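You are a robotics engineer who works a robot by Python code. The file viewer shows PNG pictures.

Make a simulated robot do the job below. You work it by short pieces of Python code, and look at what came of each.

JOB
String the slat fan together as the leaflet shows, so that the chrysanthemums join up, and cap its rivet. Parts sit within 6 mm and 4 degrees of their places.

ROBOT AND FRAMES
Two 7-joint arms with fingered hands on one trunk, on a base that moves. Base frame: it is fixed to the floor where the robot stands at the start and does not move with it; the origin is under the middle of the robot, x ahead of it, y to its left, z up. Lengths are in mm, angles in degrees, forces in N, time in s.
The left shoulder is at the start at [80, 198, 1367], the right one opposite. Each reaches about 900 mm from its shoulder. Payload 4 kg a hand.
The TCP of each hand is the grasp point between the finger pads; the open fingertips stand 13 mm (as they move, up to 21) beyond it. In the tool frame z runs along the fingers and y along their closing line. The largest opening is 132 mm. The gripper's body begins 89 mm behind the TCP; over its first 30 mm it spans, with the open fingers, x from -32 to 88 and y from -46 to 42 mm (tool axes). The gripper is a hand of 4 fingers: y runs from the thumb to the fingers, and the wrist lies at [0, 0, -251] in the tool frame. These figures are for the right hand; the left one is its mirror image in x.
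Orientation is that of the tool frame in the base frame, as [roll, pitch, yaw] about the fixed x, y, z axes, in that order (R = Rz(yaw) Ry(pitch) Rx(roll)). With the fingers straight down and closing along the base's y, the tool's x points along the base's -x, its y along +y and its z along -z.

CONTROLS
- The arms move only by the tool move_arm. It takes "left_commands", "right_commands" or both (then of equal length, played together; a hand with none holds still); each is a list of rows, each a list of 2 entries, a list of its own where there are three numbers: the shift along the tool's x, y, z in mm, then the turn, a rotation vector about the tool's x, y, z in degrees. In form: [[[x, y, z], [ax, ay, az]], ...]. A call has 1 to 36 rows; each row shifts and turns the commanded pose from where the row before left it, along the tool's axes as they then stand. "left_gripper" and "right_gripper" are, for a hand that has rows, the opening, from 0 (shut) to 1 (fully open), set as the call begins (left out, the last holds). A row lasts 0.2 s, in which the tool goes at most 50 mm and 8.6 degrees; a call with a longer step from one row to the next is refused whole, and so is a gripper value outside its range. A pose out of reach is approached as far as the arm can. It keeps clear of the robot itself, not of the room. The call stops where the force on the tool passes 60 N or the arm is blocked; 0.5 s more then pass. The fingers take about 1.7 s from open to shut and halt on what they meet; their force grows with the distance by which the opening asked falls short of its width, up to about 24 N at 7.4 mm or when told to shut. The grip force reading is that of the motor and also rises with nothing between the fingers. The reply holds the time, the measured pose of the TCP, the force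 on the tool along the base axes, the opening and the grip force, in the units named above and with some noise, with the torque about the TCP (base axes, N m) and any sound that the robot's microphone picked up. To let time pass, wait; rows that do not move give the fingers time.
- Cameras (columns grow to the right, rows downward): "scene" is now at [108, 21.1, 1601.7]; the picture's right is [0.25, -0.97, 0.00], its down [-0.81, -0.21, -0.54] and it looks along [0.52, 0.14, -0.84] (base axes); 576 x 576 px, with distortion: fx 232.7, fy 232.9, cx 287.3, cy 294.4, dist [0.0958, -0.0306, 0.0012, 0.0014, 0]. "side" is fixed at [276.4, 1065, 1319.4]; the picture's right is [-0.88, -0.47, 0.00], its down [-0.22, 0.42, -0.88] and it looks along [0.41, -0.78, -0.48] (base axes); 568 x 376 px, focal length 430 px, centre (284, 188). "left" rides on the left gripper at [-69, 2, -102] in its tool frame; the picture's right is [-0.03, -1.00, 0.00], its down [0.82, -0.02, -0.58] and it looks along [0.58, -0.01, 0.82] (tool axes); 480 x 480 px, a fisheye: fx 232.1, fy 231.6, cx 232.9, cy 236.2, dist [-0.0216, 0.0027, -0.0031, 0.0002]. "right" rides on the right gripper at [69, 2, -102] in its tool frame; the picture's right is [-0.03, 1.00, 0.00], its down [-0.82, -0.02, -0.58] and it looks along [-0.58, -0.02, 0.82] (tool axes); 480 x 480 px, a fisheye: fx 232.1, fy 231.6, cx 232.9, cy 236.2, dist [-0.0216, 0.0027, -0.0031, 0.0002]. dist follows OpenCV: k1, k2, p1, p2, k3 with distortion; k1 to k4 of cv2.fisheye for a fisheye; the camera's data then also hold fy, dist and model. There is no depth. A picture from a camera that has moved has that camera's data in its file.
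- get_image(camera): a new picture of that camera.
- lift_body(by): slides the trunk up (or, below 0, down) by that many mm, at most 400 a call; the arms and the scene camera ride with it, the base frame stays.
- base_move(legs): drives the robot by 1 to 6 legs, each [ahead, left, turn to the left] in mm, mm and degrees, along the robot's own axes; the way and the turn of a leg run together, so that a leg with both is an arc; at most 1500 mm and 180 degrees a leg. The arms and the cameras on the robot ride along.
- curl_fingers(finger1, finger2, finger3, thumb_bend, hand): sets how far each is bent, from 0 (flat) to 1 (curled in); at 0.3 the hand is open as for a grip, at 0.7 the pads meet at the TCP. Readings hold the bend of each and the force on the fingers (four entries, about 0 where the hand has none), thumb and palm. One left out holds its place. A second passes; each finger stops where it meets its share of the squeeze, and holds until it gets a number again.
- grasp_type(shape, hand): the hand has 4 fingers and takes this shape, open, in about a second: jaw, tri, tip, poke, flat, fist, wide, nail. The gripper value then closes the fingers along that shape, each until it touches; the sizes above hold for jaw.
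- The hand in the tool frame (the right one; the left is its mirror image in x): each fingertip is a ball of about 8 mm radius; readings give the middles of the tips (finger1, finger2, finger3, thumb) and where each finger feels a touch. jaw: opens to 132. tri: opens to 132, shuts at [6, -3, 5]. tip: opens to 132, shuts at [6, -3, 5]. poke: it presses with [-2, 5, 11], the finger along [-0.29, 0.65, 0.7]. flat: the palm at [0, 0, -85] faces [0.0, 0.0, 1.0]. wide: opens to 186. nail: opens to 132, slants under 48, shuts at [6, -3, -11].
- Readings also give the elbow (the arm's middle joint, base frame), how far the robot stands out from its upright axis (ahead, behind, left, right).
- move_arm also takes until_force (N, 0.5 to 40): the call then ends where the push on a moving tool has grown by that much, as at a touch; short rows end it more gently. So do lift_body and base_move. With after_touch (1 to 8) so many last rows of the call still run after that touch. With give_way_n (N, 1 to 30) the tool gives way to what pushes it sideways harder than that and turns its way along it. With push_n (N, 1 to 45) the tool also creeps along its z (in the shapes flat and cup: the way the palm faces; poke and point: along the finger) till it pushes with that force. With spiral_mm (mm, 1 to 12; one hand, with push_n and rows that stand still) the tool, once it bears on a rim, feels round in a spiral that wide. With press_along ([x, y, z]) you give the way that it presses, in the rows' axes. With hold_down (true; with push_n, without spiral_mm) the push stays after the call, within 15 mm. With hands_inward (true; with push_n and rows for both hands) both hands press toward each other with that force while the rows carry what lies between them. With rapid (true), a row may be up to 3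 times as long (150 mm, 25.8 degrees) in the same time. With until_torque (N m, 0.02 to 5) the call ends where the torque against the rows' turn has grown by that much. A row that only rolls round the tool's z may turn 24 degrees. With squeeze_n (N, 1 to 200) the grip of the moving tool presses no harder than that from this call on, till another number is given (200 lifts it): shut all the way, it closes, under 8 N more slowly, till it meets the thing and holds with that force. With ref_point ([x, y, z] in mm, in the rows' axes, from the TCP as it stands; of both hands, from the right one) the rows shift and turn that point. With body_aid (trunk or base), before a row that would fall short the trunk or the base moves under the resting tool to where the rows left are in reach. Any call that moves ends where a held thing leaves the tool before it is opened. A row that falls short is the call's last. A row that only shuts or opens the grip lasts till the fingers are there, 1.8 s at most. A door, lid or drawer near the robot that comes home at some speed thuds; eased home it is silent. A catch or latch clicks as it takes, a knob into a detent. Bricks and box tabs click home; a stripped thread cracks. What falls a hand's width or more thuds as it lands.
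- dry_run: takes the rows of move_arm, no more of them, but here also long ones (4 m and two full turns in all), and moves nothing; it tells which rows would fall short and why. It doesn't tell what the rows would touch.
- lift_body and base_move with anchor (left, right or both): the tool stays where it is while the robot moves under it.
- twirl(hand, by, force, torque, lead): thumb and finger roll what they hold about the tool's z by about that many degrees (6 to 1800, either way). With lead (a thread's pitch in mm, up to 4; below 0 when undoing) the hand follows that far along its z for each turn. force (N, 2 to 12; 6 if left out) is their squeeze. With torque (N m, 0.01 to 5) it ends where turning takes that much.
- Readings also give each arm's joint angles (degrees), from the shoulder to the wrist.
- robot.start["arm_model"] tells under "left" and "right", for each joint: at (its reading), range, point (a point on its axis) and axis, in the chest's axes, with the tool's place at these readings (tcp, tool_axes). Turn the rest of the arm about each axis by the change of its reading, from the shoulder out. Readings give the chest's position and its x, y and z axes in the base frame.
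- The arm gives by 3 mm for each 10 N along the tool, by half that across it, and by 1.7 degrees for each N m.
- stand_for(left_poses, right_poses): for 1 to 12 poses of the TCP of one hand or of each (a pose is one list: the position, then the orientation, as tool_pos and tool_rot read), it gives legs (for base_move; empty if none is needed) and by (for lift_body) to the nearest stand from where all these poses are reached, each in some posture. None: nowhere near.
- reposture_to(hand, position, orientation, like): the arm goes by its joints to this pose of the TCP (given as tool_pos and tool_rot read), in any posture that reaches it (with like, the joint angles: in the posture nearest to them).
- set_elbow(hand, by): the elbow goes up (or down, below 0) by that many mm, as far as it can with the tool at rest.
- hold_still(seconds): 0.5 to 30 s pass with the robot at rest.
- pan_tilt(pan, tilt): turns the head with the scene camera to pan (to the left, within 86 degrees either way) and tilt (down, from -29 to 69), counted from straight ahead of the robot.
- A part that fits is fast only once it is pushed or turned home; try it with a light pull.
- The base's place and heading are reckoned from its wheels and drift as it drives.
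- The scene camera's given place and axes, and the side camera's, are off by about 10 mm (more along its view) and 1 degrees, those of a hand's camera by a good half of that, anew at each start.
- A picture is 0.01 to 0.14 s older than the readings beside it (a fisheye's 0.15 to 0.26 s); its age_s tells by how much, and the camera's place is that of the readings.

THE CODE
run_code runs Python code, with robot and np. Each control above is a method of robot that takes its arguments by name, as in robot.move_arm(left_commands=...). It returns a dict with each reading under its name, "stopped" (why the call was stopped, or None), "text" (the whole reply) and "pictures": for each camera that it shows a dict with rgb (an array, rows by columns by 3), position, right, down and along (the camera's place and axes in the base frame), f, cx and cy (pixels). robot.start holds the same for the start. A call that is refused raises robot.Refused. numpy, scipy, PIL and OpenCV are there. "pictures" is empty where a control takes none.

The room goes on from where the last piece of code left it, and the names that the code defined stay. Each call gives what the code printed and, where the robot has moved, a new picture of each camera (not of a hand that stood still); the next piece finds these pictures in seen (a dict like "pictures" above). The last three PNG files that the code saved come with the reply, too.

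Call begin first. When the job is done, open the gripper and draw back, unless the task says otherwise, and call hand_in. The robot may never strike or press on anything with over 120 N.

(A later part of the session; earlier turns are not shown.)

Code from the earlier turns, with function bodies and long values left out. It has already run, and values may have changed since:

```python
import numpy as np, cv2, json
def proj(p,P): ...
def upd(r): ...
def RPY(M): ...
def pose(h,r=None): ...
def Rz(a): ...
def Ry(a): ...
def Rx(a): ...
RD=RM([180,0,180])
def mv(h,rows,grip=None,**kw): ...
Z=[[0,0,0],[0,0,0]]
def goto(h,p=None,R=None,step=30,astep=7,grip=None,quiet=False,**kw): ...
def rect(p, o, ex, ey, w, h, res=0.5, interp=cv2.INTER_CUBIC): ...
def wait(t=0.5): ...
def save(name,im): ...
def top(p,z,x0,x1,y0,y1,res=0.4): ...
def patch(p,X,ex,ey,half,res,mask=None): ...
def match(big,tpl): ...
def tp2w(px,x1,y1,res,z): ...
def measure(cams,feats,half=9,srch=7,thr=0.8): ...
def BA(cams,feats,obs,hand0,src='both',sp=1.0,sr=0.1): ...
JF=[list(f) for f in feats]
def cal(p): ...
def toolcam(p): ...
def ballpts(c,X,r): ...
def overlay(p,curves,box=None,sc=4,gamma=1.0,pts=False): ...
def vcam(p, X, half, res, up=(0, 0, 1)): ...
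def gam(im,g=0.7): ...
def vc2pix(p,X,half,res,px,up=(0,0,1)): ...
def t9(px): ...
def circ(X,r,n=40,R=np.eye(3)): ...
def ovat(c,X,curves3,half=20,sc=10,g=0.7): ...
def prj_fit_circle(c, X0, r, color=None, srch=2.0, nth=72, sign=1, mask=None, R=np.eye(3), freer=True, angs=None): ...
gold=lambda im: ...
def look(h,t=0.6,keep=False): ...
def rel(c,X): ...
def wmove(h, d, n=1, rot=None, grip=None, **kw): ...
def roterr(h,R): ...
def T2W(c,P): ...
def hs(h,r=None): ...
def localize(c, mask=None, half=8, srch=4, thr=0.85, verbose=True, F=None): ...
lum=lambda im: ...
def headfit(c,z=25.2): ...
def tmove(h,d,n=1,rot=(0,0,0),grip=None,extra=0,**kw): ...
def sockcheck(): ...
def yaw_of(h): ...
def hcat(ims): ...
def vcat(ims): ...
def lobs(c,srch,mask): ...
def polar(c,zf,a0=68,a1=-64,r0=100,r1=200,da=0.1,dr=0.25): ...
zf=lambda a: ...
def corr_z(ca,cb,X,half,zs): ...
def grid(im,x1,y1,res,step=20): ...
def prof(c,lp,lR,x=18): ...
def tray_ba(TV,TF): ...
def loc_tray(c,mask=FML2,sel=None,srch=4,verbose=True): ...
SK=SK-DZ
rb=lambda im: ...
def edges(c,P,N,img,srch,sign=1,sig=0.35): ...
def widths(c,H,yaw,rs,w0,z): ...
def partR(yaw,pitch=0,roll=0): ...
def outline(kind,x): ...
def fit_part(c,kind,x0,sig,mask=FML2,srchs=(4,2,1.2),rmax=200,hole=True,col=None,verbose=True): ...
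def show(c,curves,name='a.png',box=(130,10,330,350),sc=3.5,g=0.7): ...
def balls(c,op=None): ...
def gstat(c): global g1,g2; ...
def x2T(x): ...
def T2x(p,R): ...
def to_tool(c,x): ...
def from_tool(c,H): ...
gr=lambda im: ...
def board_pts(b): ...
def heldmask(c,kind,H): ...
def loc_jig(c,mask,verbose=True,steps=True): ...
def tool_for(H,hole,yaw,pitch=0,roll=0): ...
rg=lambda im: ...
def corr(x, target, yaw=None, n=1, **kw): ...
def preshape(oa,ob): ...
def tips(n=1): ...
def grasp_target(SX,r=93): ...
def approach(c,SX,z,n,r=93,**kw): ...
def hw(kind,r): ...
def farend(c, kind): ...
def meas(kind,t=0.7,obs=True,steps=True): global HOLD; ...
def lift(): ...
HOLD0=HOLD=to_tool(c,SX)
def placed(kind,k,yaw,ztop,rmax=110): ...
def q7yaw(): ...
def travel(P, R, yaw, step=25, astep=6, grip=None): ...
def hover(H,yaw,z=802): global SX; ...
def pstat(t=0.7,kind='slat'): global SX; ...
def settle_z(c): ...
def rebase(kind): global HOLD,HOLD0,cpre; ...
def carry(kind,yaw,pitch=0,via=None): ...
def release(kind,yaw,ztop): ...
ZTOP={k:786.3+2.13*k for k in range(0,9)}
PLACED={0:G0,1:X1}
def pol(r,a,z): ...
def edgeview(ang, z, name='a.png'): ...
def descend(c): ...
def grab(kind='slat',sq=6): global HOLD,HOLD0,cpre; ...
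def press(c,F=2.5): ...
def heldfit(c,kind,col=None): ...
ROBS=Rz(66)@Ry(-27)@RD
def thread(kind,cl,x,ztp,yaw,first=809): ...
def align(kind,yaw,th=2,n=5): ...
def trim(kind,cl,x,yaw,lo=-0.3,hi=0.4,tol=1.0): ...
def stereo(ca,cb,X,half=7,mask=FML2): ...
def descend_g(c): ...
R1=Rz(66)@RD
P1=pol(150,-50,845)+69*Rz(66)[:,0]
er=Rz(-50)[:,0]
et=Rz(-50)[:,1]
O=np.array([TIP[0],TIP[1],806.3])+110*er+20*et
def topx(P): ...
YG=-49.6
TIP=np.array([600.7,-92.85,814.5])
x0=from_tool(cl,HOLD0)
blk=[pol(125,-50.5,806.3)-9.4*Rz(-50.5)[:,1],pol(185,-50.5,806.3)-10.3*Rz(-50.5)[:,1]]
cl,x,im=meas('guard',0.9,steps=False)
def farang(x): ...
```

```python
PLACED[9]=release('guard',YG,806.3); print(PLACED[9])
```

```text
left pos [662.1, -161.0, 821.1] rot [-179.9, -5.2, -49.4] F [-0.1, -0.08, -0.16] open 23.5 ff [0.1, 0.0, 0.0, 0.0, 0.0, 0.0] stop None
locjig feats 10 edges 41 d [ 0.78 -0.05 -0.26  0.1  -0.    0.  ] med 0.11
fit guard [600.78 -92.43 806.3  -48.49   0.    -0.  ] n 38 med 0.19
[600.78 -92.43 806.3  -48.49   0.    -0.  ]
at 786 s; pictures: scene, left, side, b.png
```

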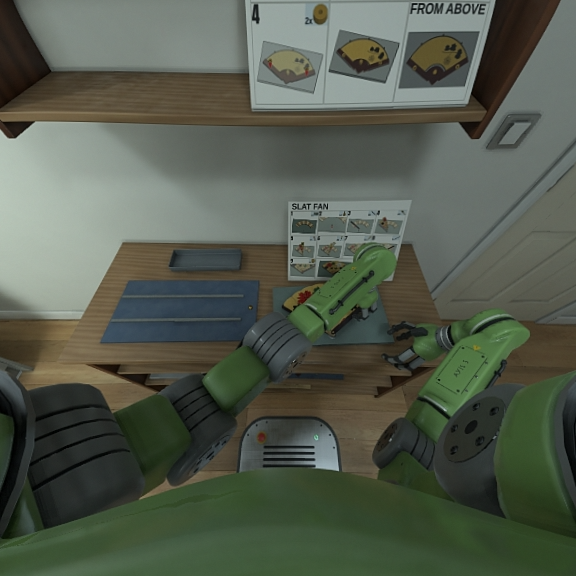

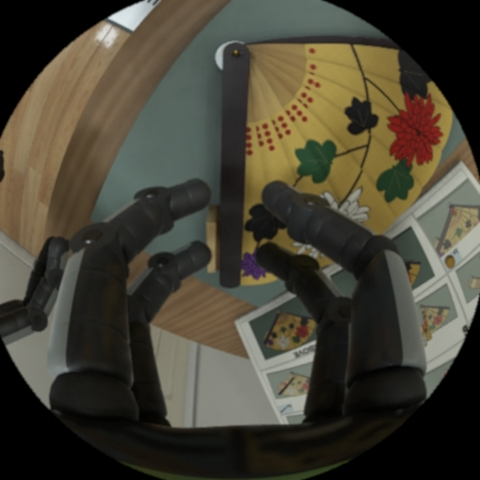

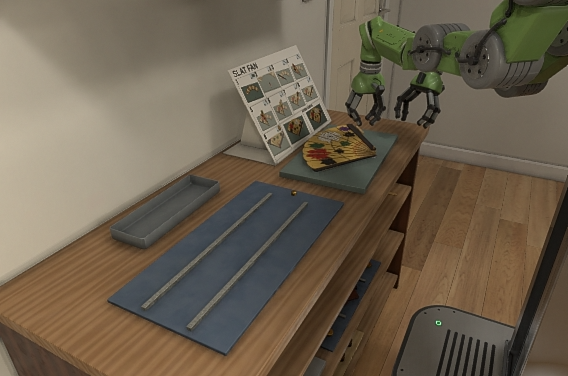

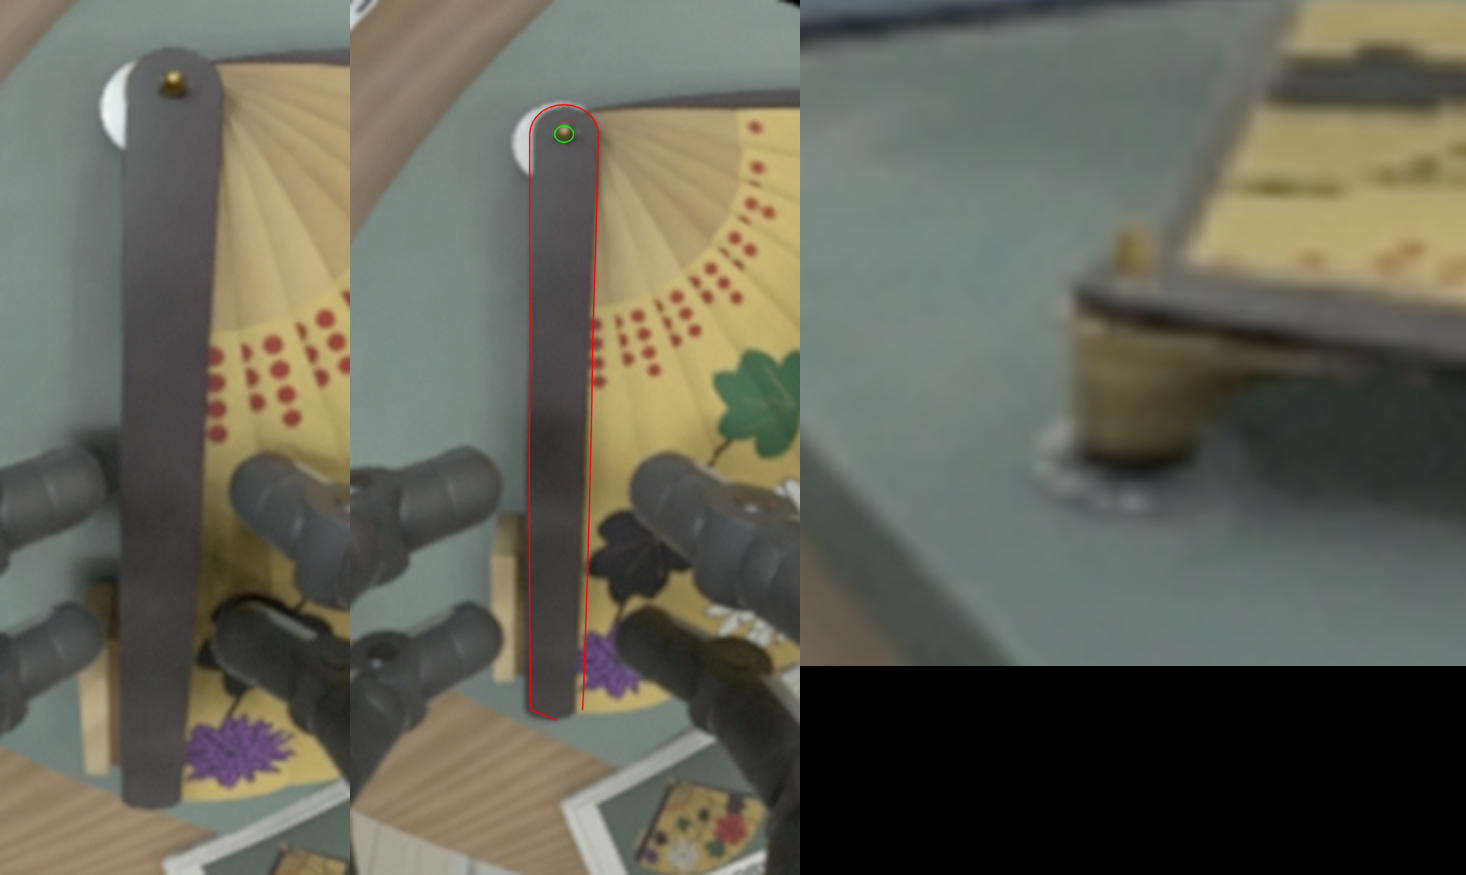

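```python
wmove('left',[0,0,15],2)
travel([640,330,900],Rz(180)@RD,180,step=30,astep=6)
goto('right',[600,-240,880],ROBS,step=15,grip=1)
goto('right',P1+[0,0,20],R1,step=20); goto('right',P1,R1,step=10)
FL=[f for k,f in enumerate(JF) if k>=13]
c2=look('right',0.8,True); c2=localize(c2,F=FL)
im=gam(rect(c2,O,er,-et,110,45,0.1)).copy()
for a,col in((-49.0,(255,0,0)),(-50,(0,255,0))):
    cv2.polylines(im,[topx(outline('guard',np.array([TIP[0],TIP[1],806.3,a,0,0]))[0]).round().astype(np.int32)],False,col,1)
save('a.png',im)
P2=np.array([765,-85,870.]); goto('right',P2,RD,step=15)
c3=look('right',0.8,True); c3=localize(c3,F=FL)
save('b.png',gam(top(c3,797,570,830,-270,110,0.3)))
```

```text
left t 791.0 pos [639.6, 330.4, 897.6] rot [179.4, 0.2, -0.2] F [-0.1, -0.2, 0.2] open 23.6 gf 0.1 stopped None
   q [11.2, -28.6, 91.0, 44.0, 51.3, -135.6, -50.6]
right t 792.4 pos [599.7, -239.6, 877.9] rot [180.0, 26.8, -113.9] F [-0.4, -0.4, -0.6] open 131.8 gf 0.1 stopped None
right t 794.4 pos [727.6, -142.1, 865.2] rot [179.9, -0.1, -114.4] F [0.6, 0.3, -1.0] open 130.8 gf 0.1 stopped None
right t 795.4 pos [724.8, -147.4, 844.3] rot [-180.0, 0.0, -113.8] F [0.2, 0.1, 0.3] open 130.8 gf 0.1 stopped None
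loc n 8 d [-0.66  0.26  0.7  -0.04 -0.01  0.  ] med 0.08569807244317929
right t 798.8 pos [765.0, -87.0, 872.1] rot [179.8, 0.0, -180.0] F [-0.5, 0.2, 0.2] open 130.8 gf 0.0 stopped None
loc n 27 d [ 0.01  1.4  -0.38 -0.01  0.    0.05] med 0.09340603002311809
at 800 s; pictures: scene, right, left, side, a.png, b.png
```

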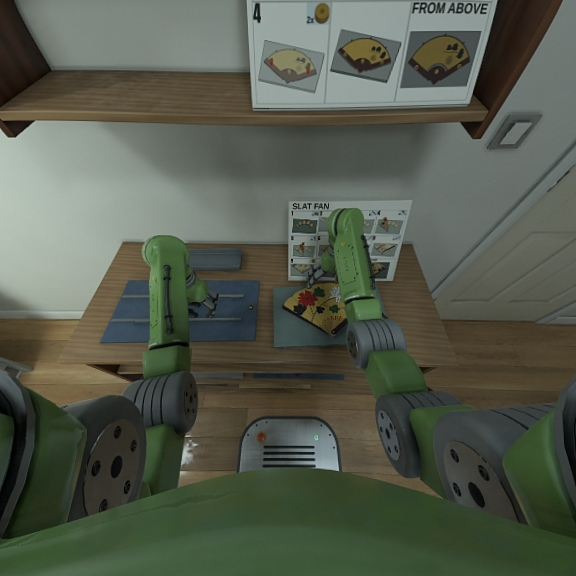

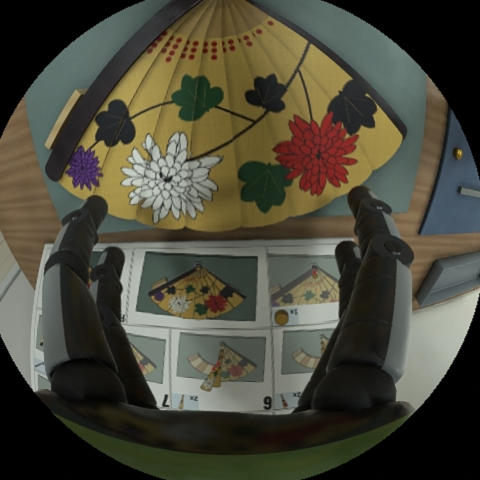

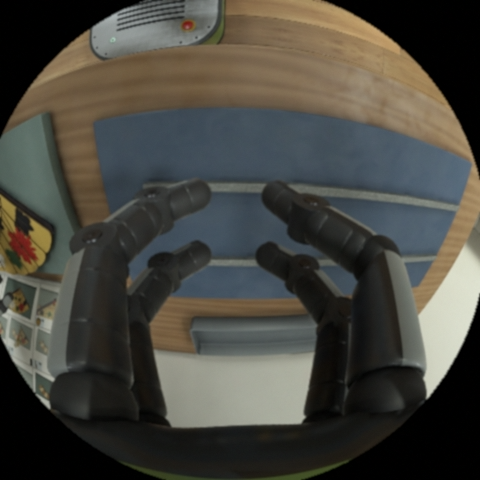

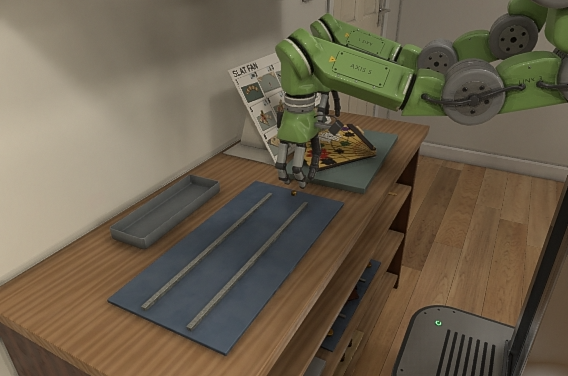

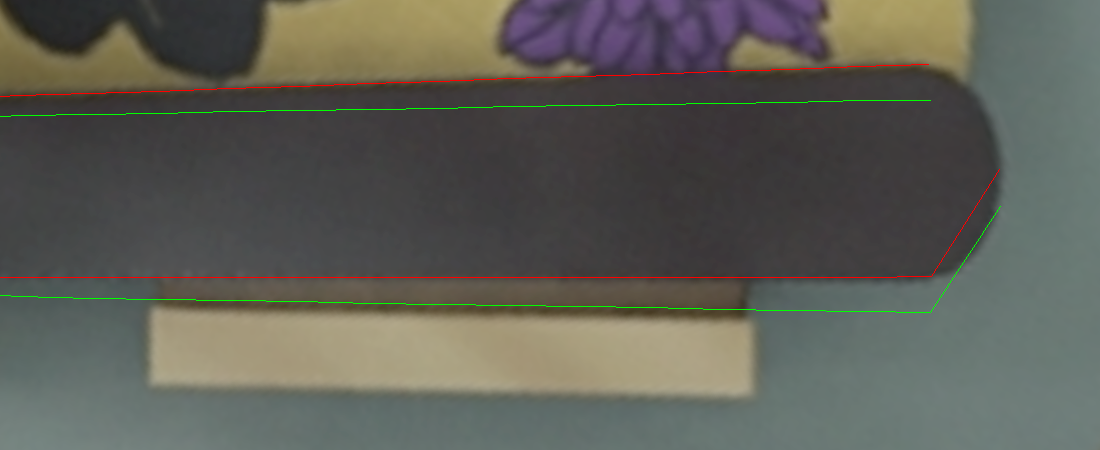

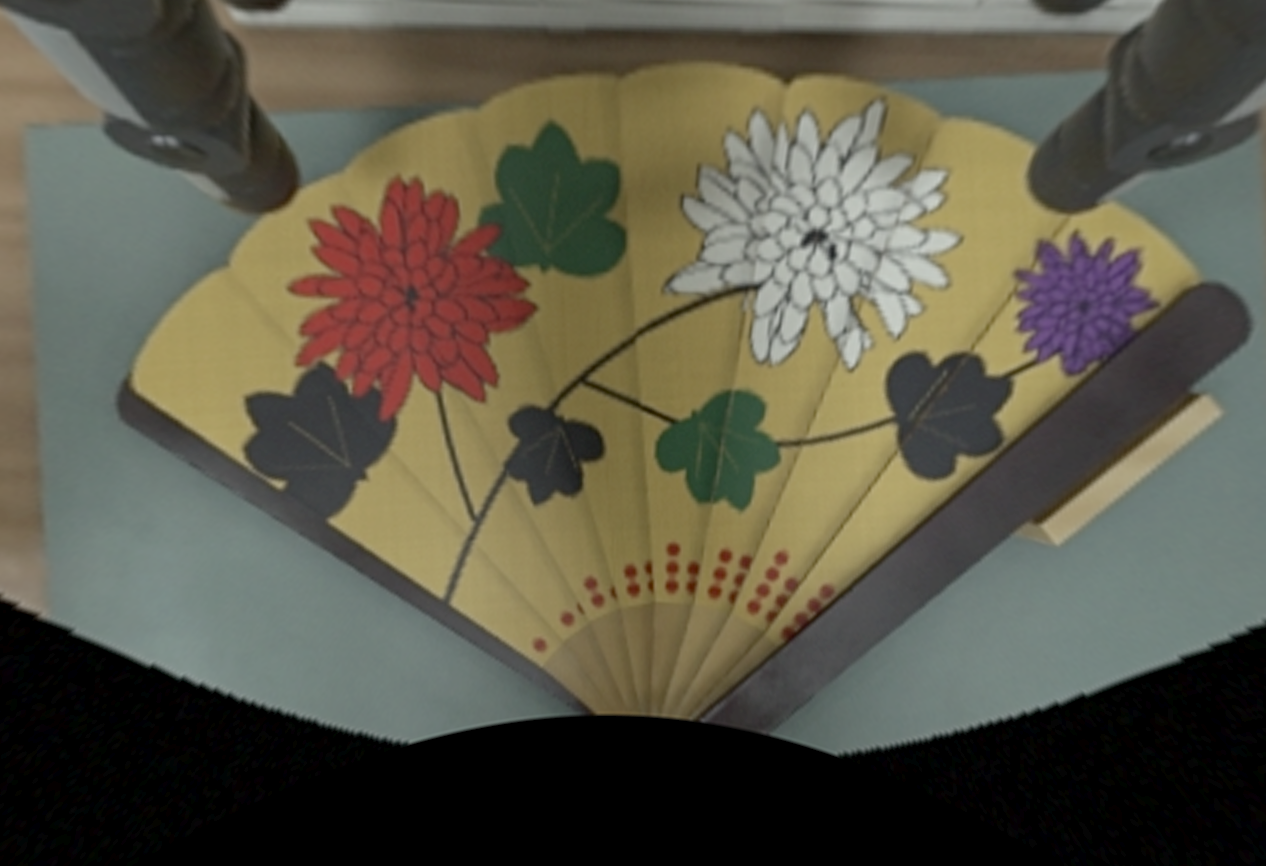

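```python
ZTOP[9]=806.3
r=upd(robot.grasp_type(shape='jaw',hand='right'))
def over(a,zt,r=158,off=2.5,h=8):
    R=Rz(a)@RD; P=pol(r,a,zt+15+h)+off*Rz(a)[:,1]
    p0=pose('right')[0]
    if np.linalg.norm((p0-P)[:2])>8: goto('right',[P[0],P[1],max(p0[2],835)],R,step=12,quiet=True)
    goto('right',P,R,step=8,quiet=True); c=localize(look('right',0.7),F=FL)
    print('err',c['tp']-P); return c,P
mv('right',[Z]*8,0.02)
c,P=over(-2.4,ZTOP[5]); hs('right'); cA=c
cur=[outline('slat',np.array([*SK[:2],ZTOP[k],PLACED[k][3],0,0]))[0] for k in (5,6)]
tips=[circ(np.r_[T2W(c,[sx*18,sy*9.5,15])[:2],ZTOP[5]],2) for sx in(-1,1) for sy in(-1,1)]
save('a.png',overlay(c,[proj(c,q) for q in cur+tips],(120,20,360,300),4,0.7))
```

```text
loc n 10 d [-0.34 -0.45 -0.01 -0.04  0.    0.03] med 0.07918507523574192
err [ 0.64  1.45 -1.06]
right pos [759.9, -95.0, 818.9] rot [179.8, -0.3, 177.5] F [-0.41, -0.17, 0.12] open 3.2 ff [0.0, 0.0, 0.0, 0.0, 0.0, 0.1] stop None
at 810 s; pictures: scene, right, side, a.png
```

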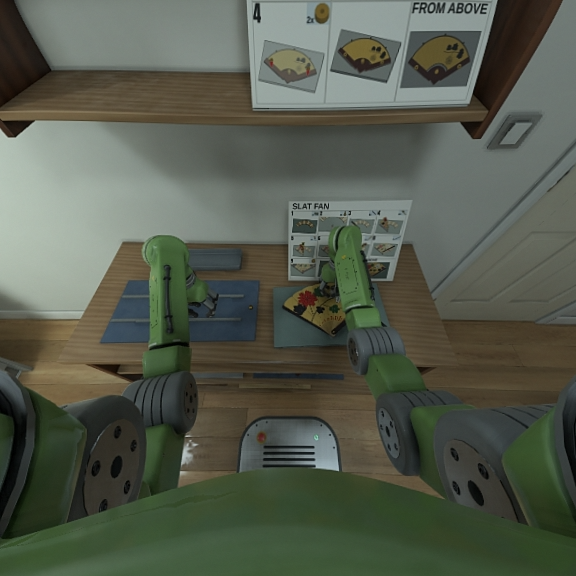

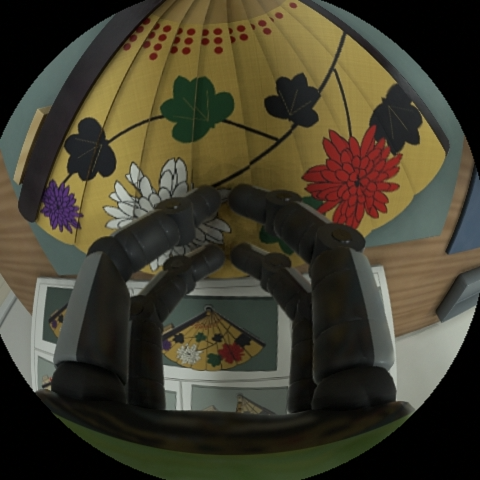

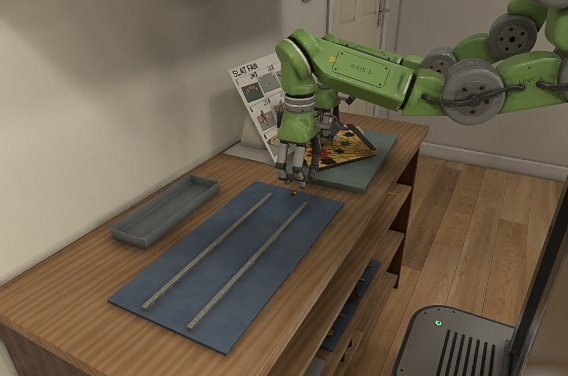

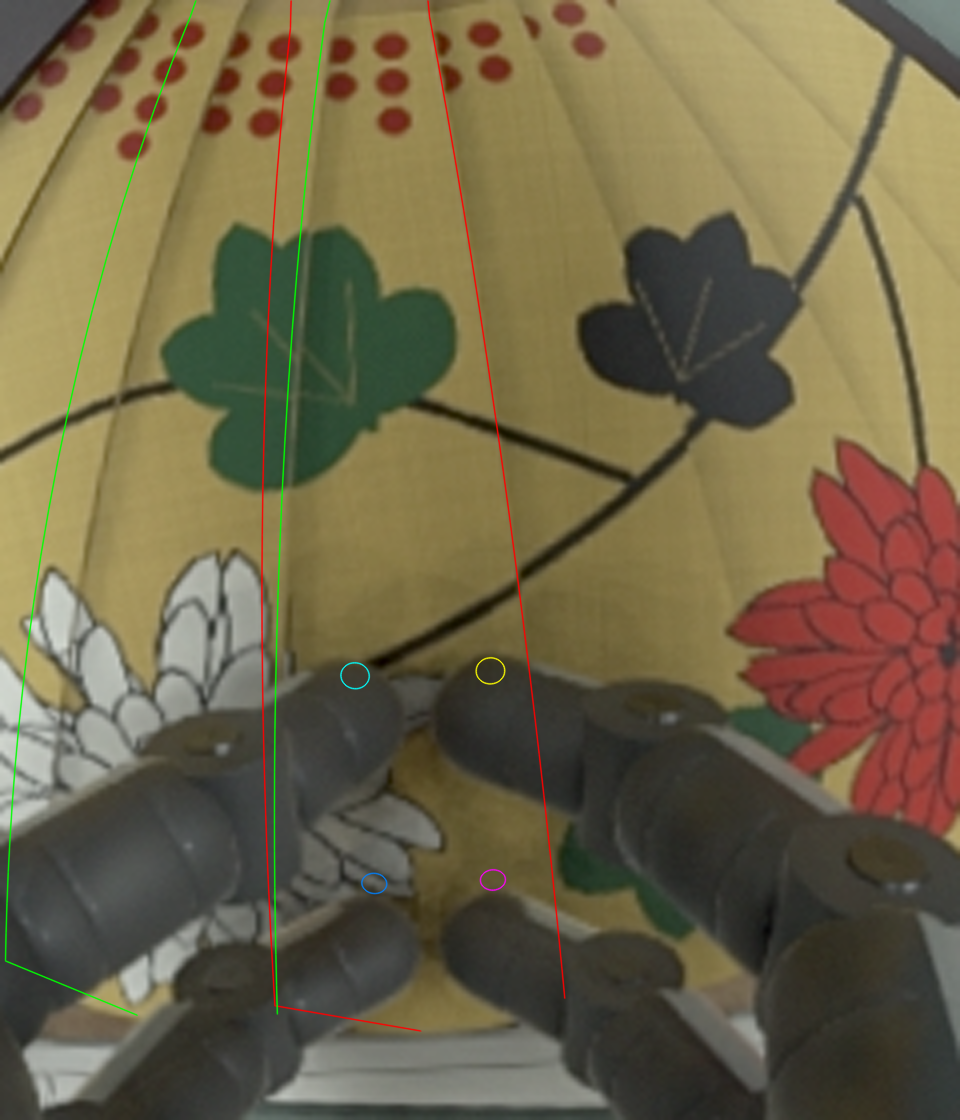

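```python
def shift_of(ca,cb,k,a,r=100):
    X=pol(r,a,ZTOP[k]); er_=Rz(a)[:,0]; et_=Rz(a)[:,1]
    t=patch(ca,X,er_,et_,7,0.25); b=patch(cb,X,er_,et_,13,0.25); d,sc=match(b,t)
    return (None if d is None else (d*0.25).round(2)),round(sc,2)
def drag(a,d,F=1.5):
    r=wmove('right',[0,0,-11],11,until_force=1.2); wait(0.5); hs('right'); p0=pose('right')[0]
    n=int(np.ceil(d)); r=wmove('right',-d*Rz(a)[:,1],n,push_n=F); print(r['text'][:0],r['stopped']); wait(0.5); hs('right'); print('moved',pose('right')[0]-p0)
    wmove('right',[0,0,9],3)
    return localize(look('right',0.7),F=FL)
cB=drag(-2.4,4.5)
for k,a,r_ in((5,-4,92),(5,-2,120),(6,-15,92),(4,12,97)): print(k,shift_of(cA,cB,k,a,r_))
save('a.png',overlay(cB,[proj(cB,q) for q in cur],(120,20,360,300),4,0.7))
```

```text
right pos [760.5, -95.3, 810.8] rot [179.8, -0.3, 177.5] F [-0.53, -0.04, -0.04] open 3.2 ff [0.0, 0.1, 0.0, 0.0, 0.0, 0.0] stop None
 None
right pos [758.1, -98.7, 811.3] rot [179.7, -0.2, 177.6] F [0.17, 0.23, 1.75] open 3.6 ff [0.1, 0.1, 0.9, 0.0, 0.8, 0.0] stop None
    right_touch: [-, -, [-20.5, -8.0, 13.3], [16.1, -10.9, 14.0]]
moved [-2.4 -3.4  0.5]
loc n 11 d [-0.08 -0.13 -0.12 -0.04  0.    0.03] med 0.07657153942545847
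5 (array([-0.26, -0.19]), 0.96)
5 (array([ 0.27, -0.27]), 0.91)
6 (array([-0.17, -0.22]), 1.0)
4 (array([-0.2 ,  0.06]), 1.0)
at 816 s; pictures: scene, side, a.png
```

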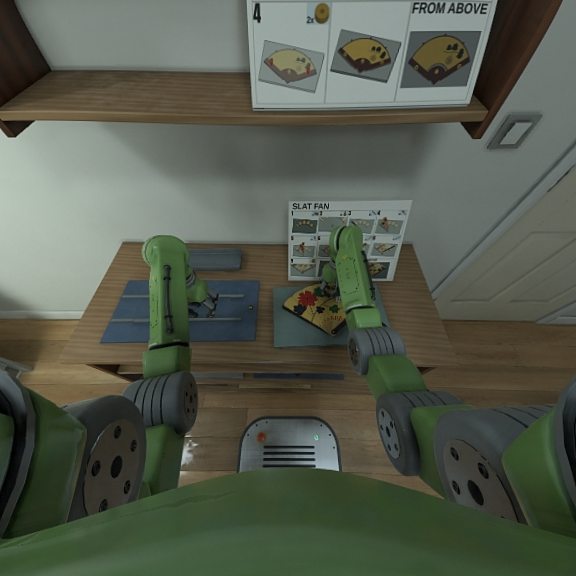

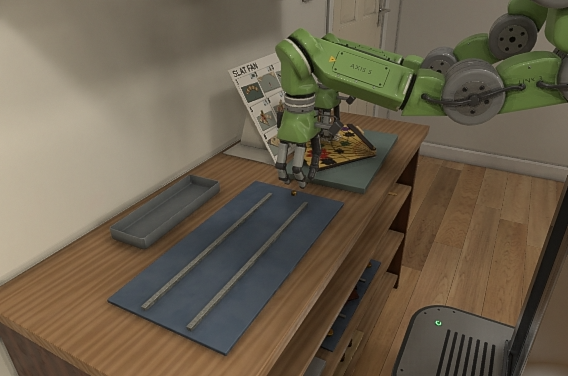

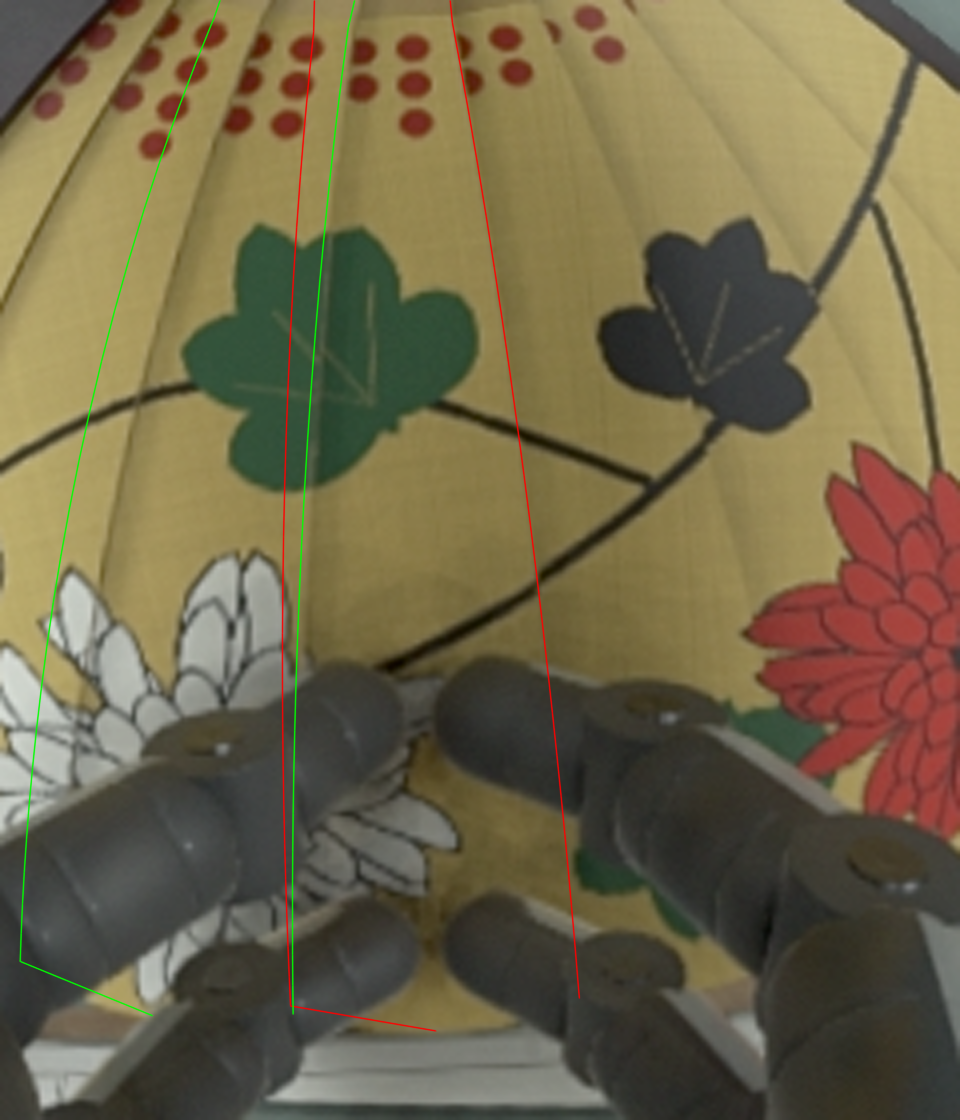

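```python
def drag(a,d,F=2.0):
    r=wmove('right',[0,0,-7],7,until_force=1.2); mv('right',[Z]*6,push_n=F); hs('right'); p0=pose('right')[0]
    n=int(np.ceil(d)); R=pose('right')[1]; v=(R.T@(-d*Rz(a)[:,1])/n).tolist()
    r=mv('right',[[v,[0,0,0]]]*n+[Z]*3,push_n=F); hs('right'); print('moved',pose('right')[0]-p0)
    wmove('right',[0,0,9],3)
    return localize(look('right',0.7),F=FL)
c,P=over(-2.4,ZTOP[5],off=4,h=6)
cB=drag(-2.4,6)
for k,a,r_ in((5,-4,92),(5,-2,120),(6,-15,92),(4,12,97)): print(k,shift_of(cA,cB,k,a,r_))
save('a.png',overlay(cB,[proj(cB,q) for q in cur],(120,20,360,300),4,0.7))
```

```text
loc n 10 d [-0.08  0.67 -0.68 -0.04  0.01  0.04] med 0.07524806936385176
err [ 0.34 -0.93 -0.53]
right pos [760.0, -96.1, 810.6] rot [-179.8, -0.1, 177.5] F [0.2, -0.06, 1.88] open 3.2 ff [0.0, 0.3, 0.4, 0.0, 1.0, 0.1] stop None
    right_touch: [-, [-18.1, 8.1, 13.5], [-18.8, -8.6, 14.2], [17.9, -10.8, 15.0]]
right pos [760.1, -103.6, 811.6] rot [-179.9, -0.1, 177.5] F [0.05, 0.54, 2.51] open 2.7 ff [0.0, 1.8, 0.0, 0.0, 0.0, 0.0] stop None
    right_touch: [-, [-18.7, 7.5, 15.0], -, -]
moved [ 0.1 -7.5  1. ]
loc n 11 d [ 0.98  0.32 -0.2  -0.05  0.    0.05] med 0.09105735287829475
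5 (array([-0.42, -0.36]), 0.95)
5 (array([ 2.37, -0.12]), 0.83)
6 (array([-0.15, -0.65]), 0.99)
4 (array([-0.23,  0.04]), 1.0)
at 825 s; pictures: scene, right, side, a.png
```

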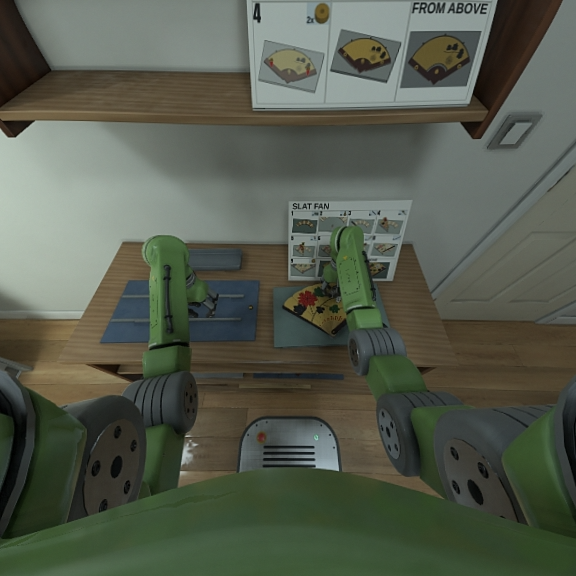

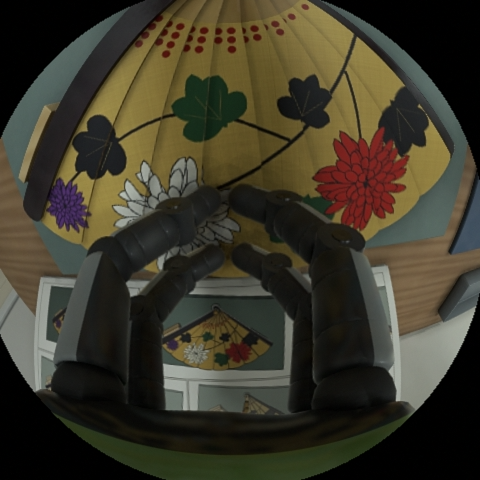

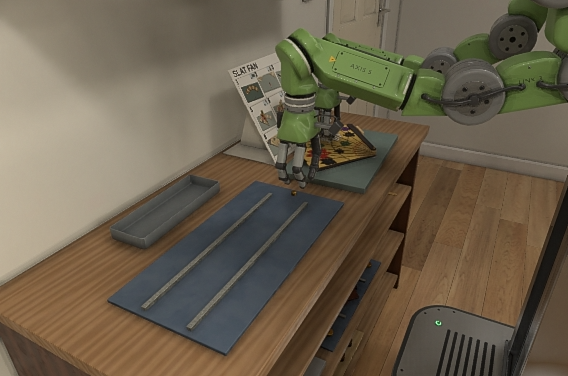

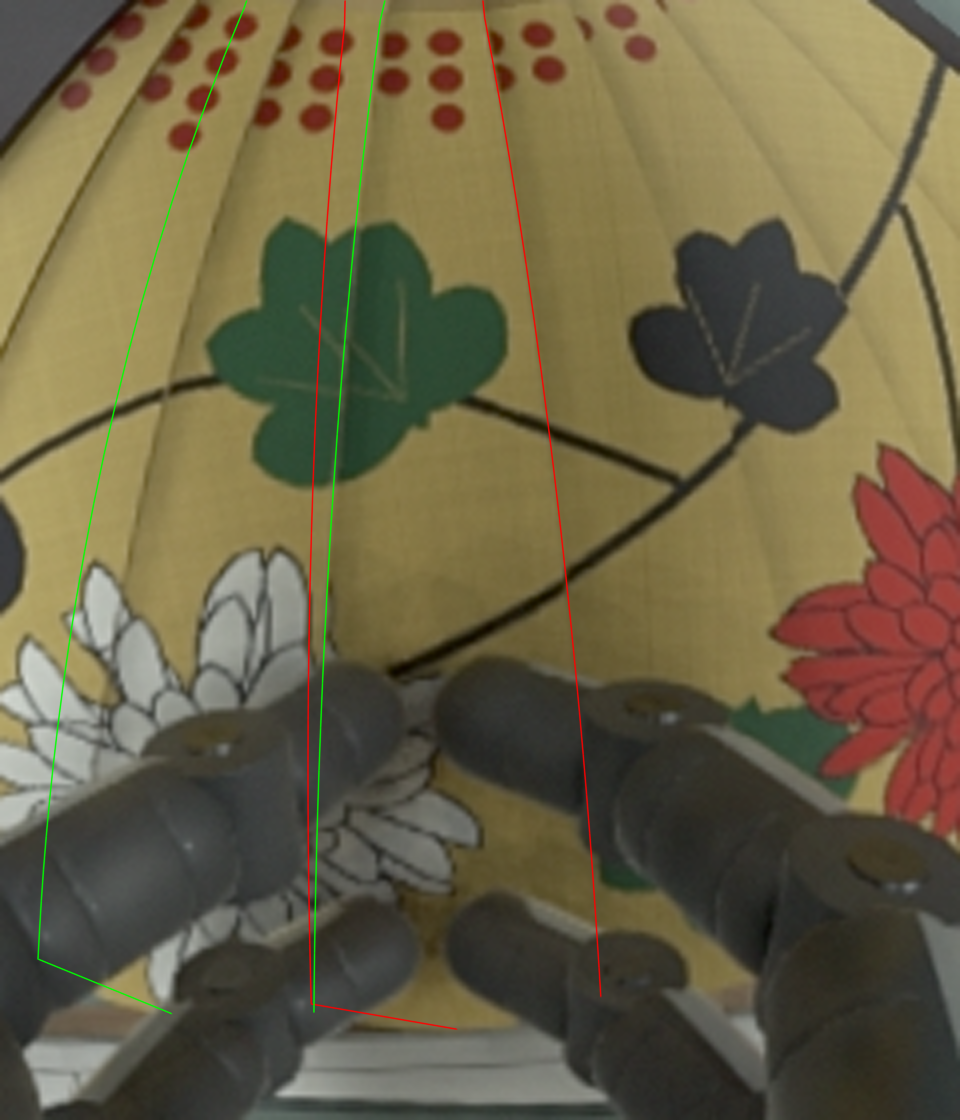

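```python
wmove('right',[0,0,30],3)
r=upd(robot.curl_fingers(finger1=0.66,finger2=0.66,finger3=0.1,thumb_bend=0.1,hand='right')); r=wait(1.0); print(r['text'])
```

```text
time: 828.5
left_tool_pos: [639.5, 329.4, 896.5]
left_tool_rot: [179.5, 0.2, -0.2]
left_wrist_force: [0.5, -0.9, -0.8]
left_mean force: [0.09, -0.1, -0.28]
left_torque: [0.03, -0.02, -0.01]
left_opening: 23.6
left_gripper_force: 0.1
left_shape: jaw
left_bend: [0.63, 0.63, 0.63, 0.63]
left_finger forces: [0.0, 0.0, 0.0, 0.0, 0.1, 0.0]
left_fingertips: [[-17.8, 18.6, 5.6], [17.9, 19.9, 5.0], [17.9, -19.5, 5.2], [-18.3, -19.9, 5.8]]
left_joint angles: [11.1, -29.2, 90.9, 43.4, 49.5, -133.1, -52.3]
left_elbow: [336.8, 275.0, 1103.8]
right_tool_pos: [759.6, -101.8, 849.3]
right_tool_rot: [-179.9, -0.1, 177.5]
right_wrist_force: [-0.2, -0.3, 0.1]
right_mean force: [0.15, -0.13, 0.41]
right_torque: [-0.03, -0.01, -0.01]
right_opening: 54.1
right_gripper_force: 0.0
right_shape: fingers
right_bend: [0.66, 0.66, 0.5, 0.51]
right_finger forces: [0.0, 0.0, 0.0, 0.0, 0.1, 0.0]
right_fingertips: [[19.2, 15.0, 5.1], [-18.5, 14.9, 5.2], [-18.1, -38.1, 10.5], [17.3, -54.3, 7.5]]
right_joint angles: [-4.1, 14.8, 35.8, 54.4, 131.0, 132.8, 47.8]
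right_elbow: [456.7, -123.8, 1056.2]
trunk travel left (down, up): [-709.0, 131.0]
robot x, y, heading: [176.8, 59.4, 0.3]
stands out: [642.0, 275.0, 333.0, 275.0]
chest position: [181.9, 58.0, 1299.2]
chest axes: [[1.0, 0.0024, -0.0023], [-0.0024, 1.0, -0.0003], [0.0023, 0.0003, 1.0]]
head pan, tilt: [0.1, 57.0]
stops so far: 1
at 828 s; pictures: scene, right, side
```

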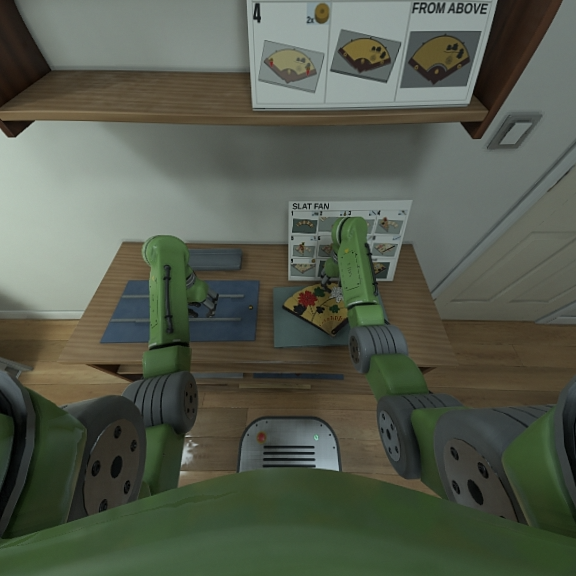

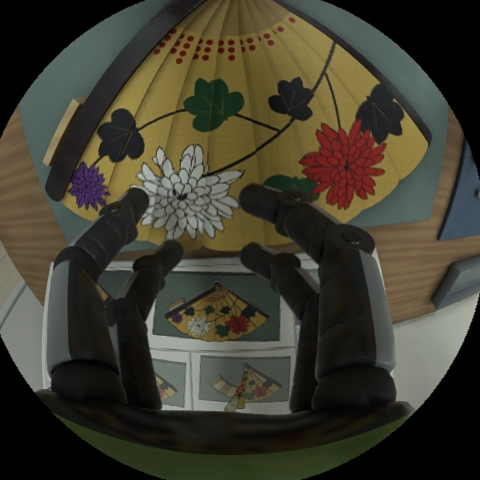

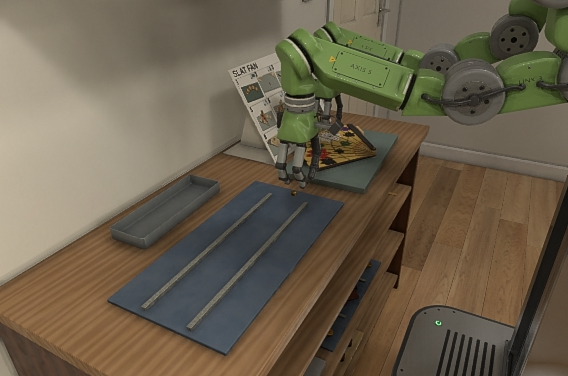

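```python
for i in range(3):
    r=upd(robot.curl_fingers(finger3=0.1,thumb_bend=0.1,hand='right')); print(r['right_bend'],r['right_fingertips'],r['right_finger forces'])
r=wait(1.0); print(r['right_bend'],r['right_fingertips'])
```

```text
[0.66, 0.66, 0.4, 0.36] [[19.2, 15.0, 5.1], [-18.5, 14.9, 5.2], [-17.6, -55.8, 10.8], [17.6, -76.1, 1.9]] [0.0, 0.0, 0.1, 0.0, 0.0, 0.0]
[0.66, 0.66, 0.3, 0.32] [[19.2, 15.0, 5.1], [-18.5, 14.9, 5.2], [-18.5, -73.5, 4.5], [18.1, -86.3, -1.2]] [0.1, 0.0, 0.0, 0.0, 0.1, 0.1]
[0.66, 0.66, 0.15, 0.14] [[19.2, 15.0, 5.1], [-18.5, 14.9, 5.2], [-17.9, -89.0, -3.4], [18.3, -99.6, -9.9]] [0.0, 0.1, 0.0, 0.0, 0.1, 0.0]
[0.66, 0.66, 0.15, 0.19] [[19.2, 15.0, 5.1], [-18.5, 14.9, 5.2], [-17.8, -89.6, -4.0], [18.2, -96.9, -8.0]]
at 833 s; pictures: scene, right, side
```

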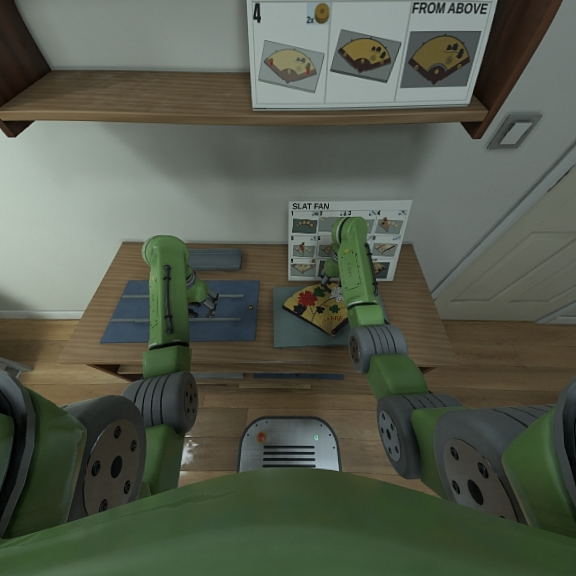

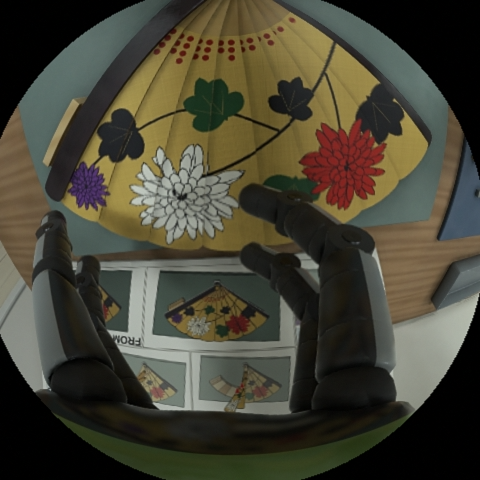

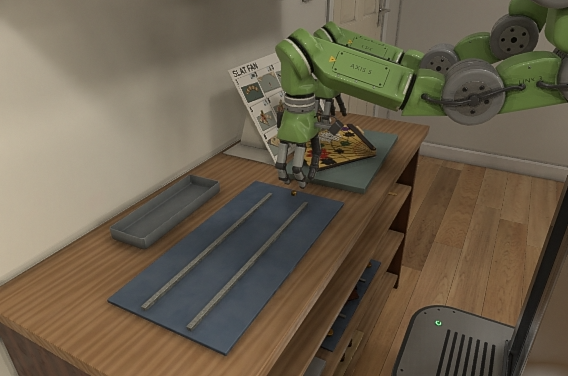

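```python
r=upd(robot.curl_fingers(finger3=0.05,thumb_bend=0.05,hand='right')); r=wait(0.6); print(r['right_bend'],r['right_fingertips'])
NAIL=np.array([0.3,14,15.])
def edge_pose(kind,a,zf,gap=5,h=5,r=158,tilt=4):
    ae=a+np.degrees(np.arctan((hw(kind,r+10)-hw(kind,r-10))/20))
    E=np.r_[SK[:2],zf]+Rz(a)@[r,float(hw(kind,r)),0]
    R=Rz(ae)@RD@Rx(tilt); return E+gap*Rz(ae)[:,1]+[0,0,h]-R@NAIL,R,ae
def to_edge(kind,a,zf,**kw):
    P,R,ae=edge_pose(kind,a,zf,**kw); p0=pose('right')[0]
    if np.linalg.norm((p0-P)[:2])>8:
        if p0[2]<828: wmove('right',[0,0,832-p0[2]],2)
        goto('right',[P[0],P[1],832],R,step=12,quiet=True)
    goto('right',P,R,step=6,quiet=True); c=localize(look('right',0.7),F=FL)
    print('err',Rz(ae).T@(c['tp']-P),'tips z',[round(T2W(c,t)[2]-8,1) for t in c['st']['right_fingertips']]); return c,P,ae
c,P,ae=to_edge('slat',-2.5,ZTOP[4]); cA=c
tips=[circ(np.r_[T2W(c,NAIL+[sx*18.8,0,0])[:2],ZTOP[4]],2) for sx in(-1,1)]
save('a.png',overlay(c,[proj(c,q) for q in cur+tips],(120,20,360,300),4,0.7))
```

```text
[0.66, 0.66, 0.04, 0.14] [[19.2, 15.0, 5.1], [-18.5, 14.9, 5.2], [-17.5, -100.1, -10.4], [17.8, -101.5, -11.5]]
loc n 11 d [-0.01  0.12  0.8  -0.01 -0.01  0.  ] med 0.07367424346340101
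err [ 0.59 -0.42 -2.36] tips z [np.float64(799.2), np.float64(799.2), np.float64(821.7), np.float64(824.9)]
at 838 s; pictures: scene, right, side, a.png
```

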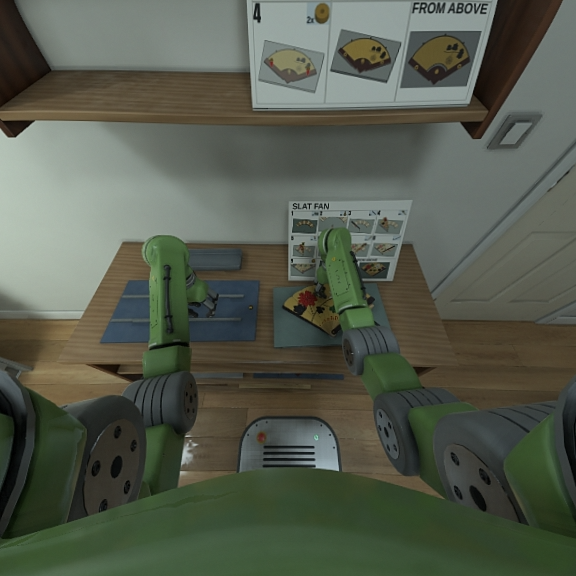

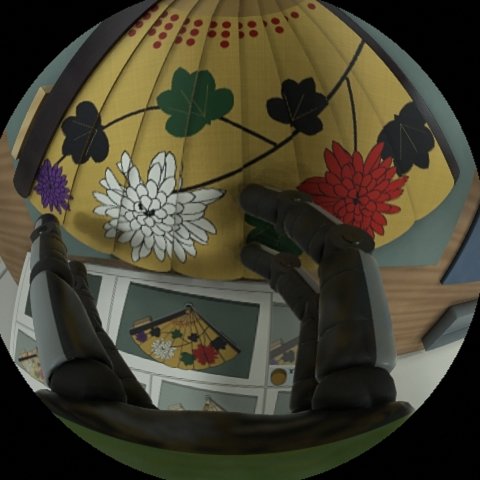

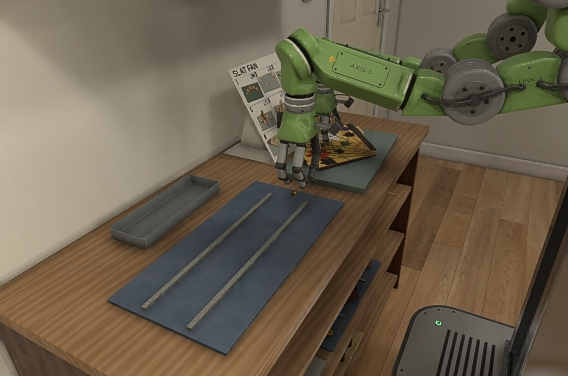

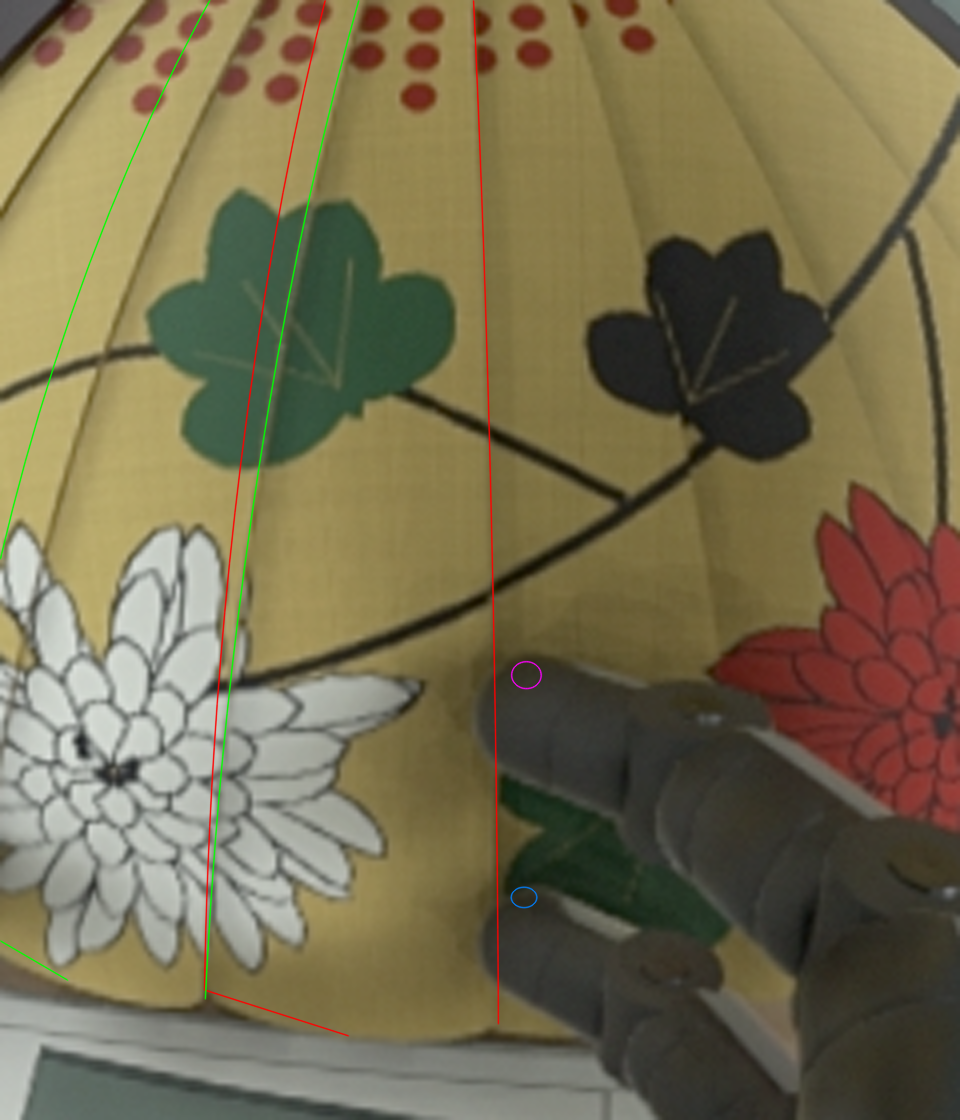

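```python
def stroke(ae,d,F=1.2):
    n=max(1,int(np.ceil(d/0.8))); R=pose('right')[1]; v=(R.T@(-d*Rz(ae)[:,1])/n).tolist()
    r=mv('right',[[v,[0,0,0]]]*n+[Z]*3,push_n=F) if F else mv('right',[[v,[0,0,0]]]*n+[Z]*3)
    c=localize(look('right',0.5),F=FL,verbose=False); hs('right'); return c
mv('right',[Z]*10,push_n=1.2); hs('right'); c0=localize(look('right',0.5),F=FL,verbose=False)
for i in range(4):
    c=stroke(ae,2.5); tr=Rz(ae).T@(c['tp']-P)
    s5=shift_of(cA,c,5,-5,157); s4=shift_of(cA,c,4,14,100)
    Fl=Rz(ae)[:,1]@c['st']['right_mean force']
    print(i,'hand',tr,'s5',s5,'s4',s4,'Flat',round(Fl,2))
    if Fl>1.2 or (s5[0] is not None and s5[0][1]<-2.6): break
save('a.png',overlay(c,[proj(c,q) for q in cur],(120,20,360,300),4,0.7))
```

```text
right pos [762.1, -87.3, 810.1] rot [-175.9, 0.1, -176.1] F [-0.21, 0.03, 0.24] open 103.7 ff [0.3, 1.1, 0.1, 0.0, 0.0, 0.0] stop None
    right_touch: [-, [-18.4, 13.5, 14.3], -, -]
right pos [761.4, -89.1, 810.4] rot [-176.0, 0.0, -176.1] F [0.12, 0.59, 2.18] open 90.8 ff [1.8, 0.0, 0.0, 0.0, 0.0, 0.0] stop None
    right_touch: [[17.9, 13.3, 14.0], -, -, -]
0 hand [ 0.81 -2.82 -5.76] s5 (array([-0.28, -0.7 ]), 0.95) s4 (array([-0.08, -0.19]), 1.0) Flat 0.58
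right pos [762.0, -91.5, 810.9] rot [-175.9, 0.0, -176.1] F [-0.25, 0.52, 0.59] open 100.7 ff [0.5, 0.1, 0.0, 0.1, 0.0, 0.0] stop None
    right_touch: [[17.6, 10.6, 11.8], -, -, -]
1 hand [ 0.56 -5.45 -6.07] s5 (array([-0.42, -3.81]), 0.91) s4 (array([-0.05, -0.26]), 1.0) Flat 0.54
at 846 s; pictures: scene, right, side, a.png
```

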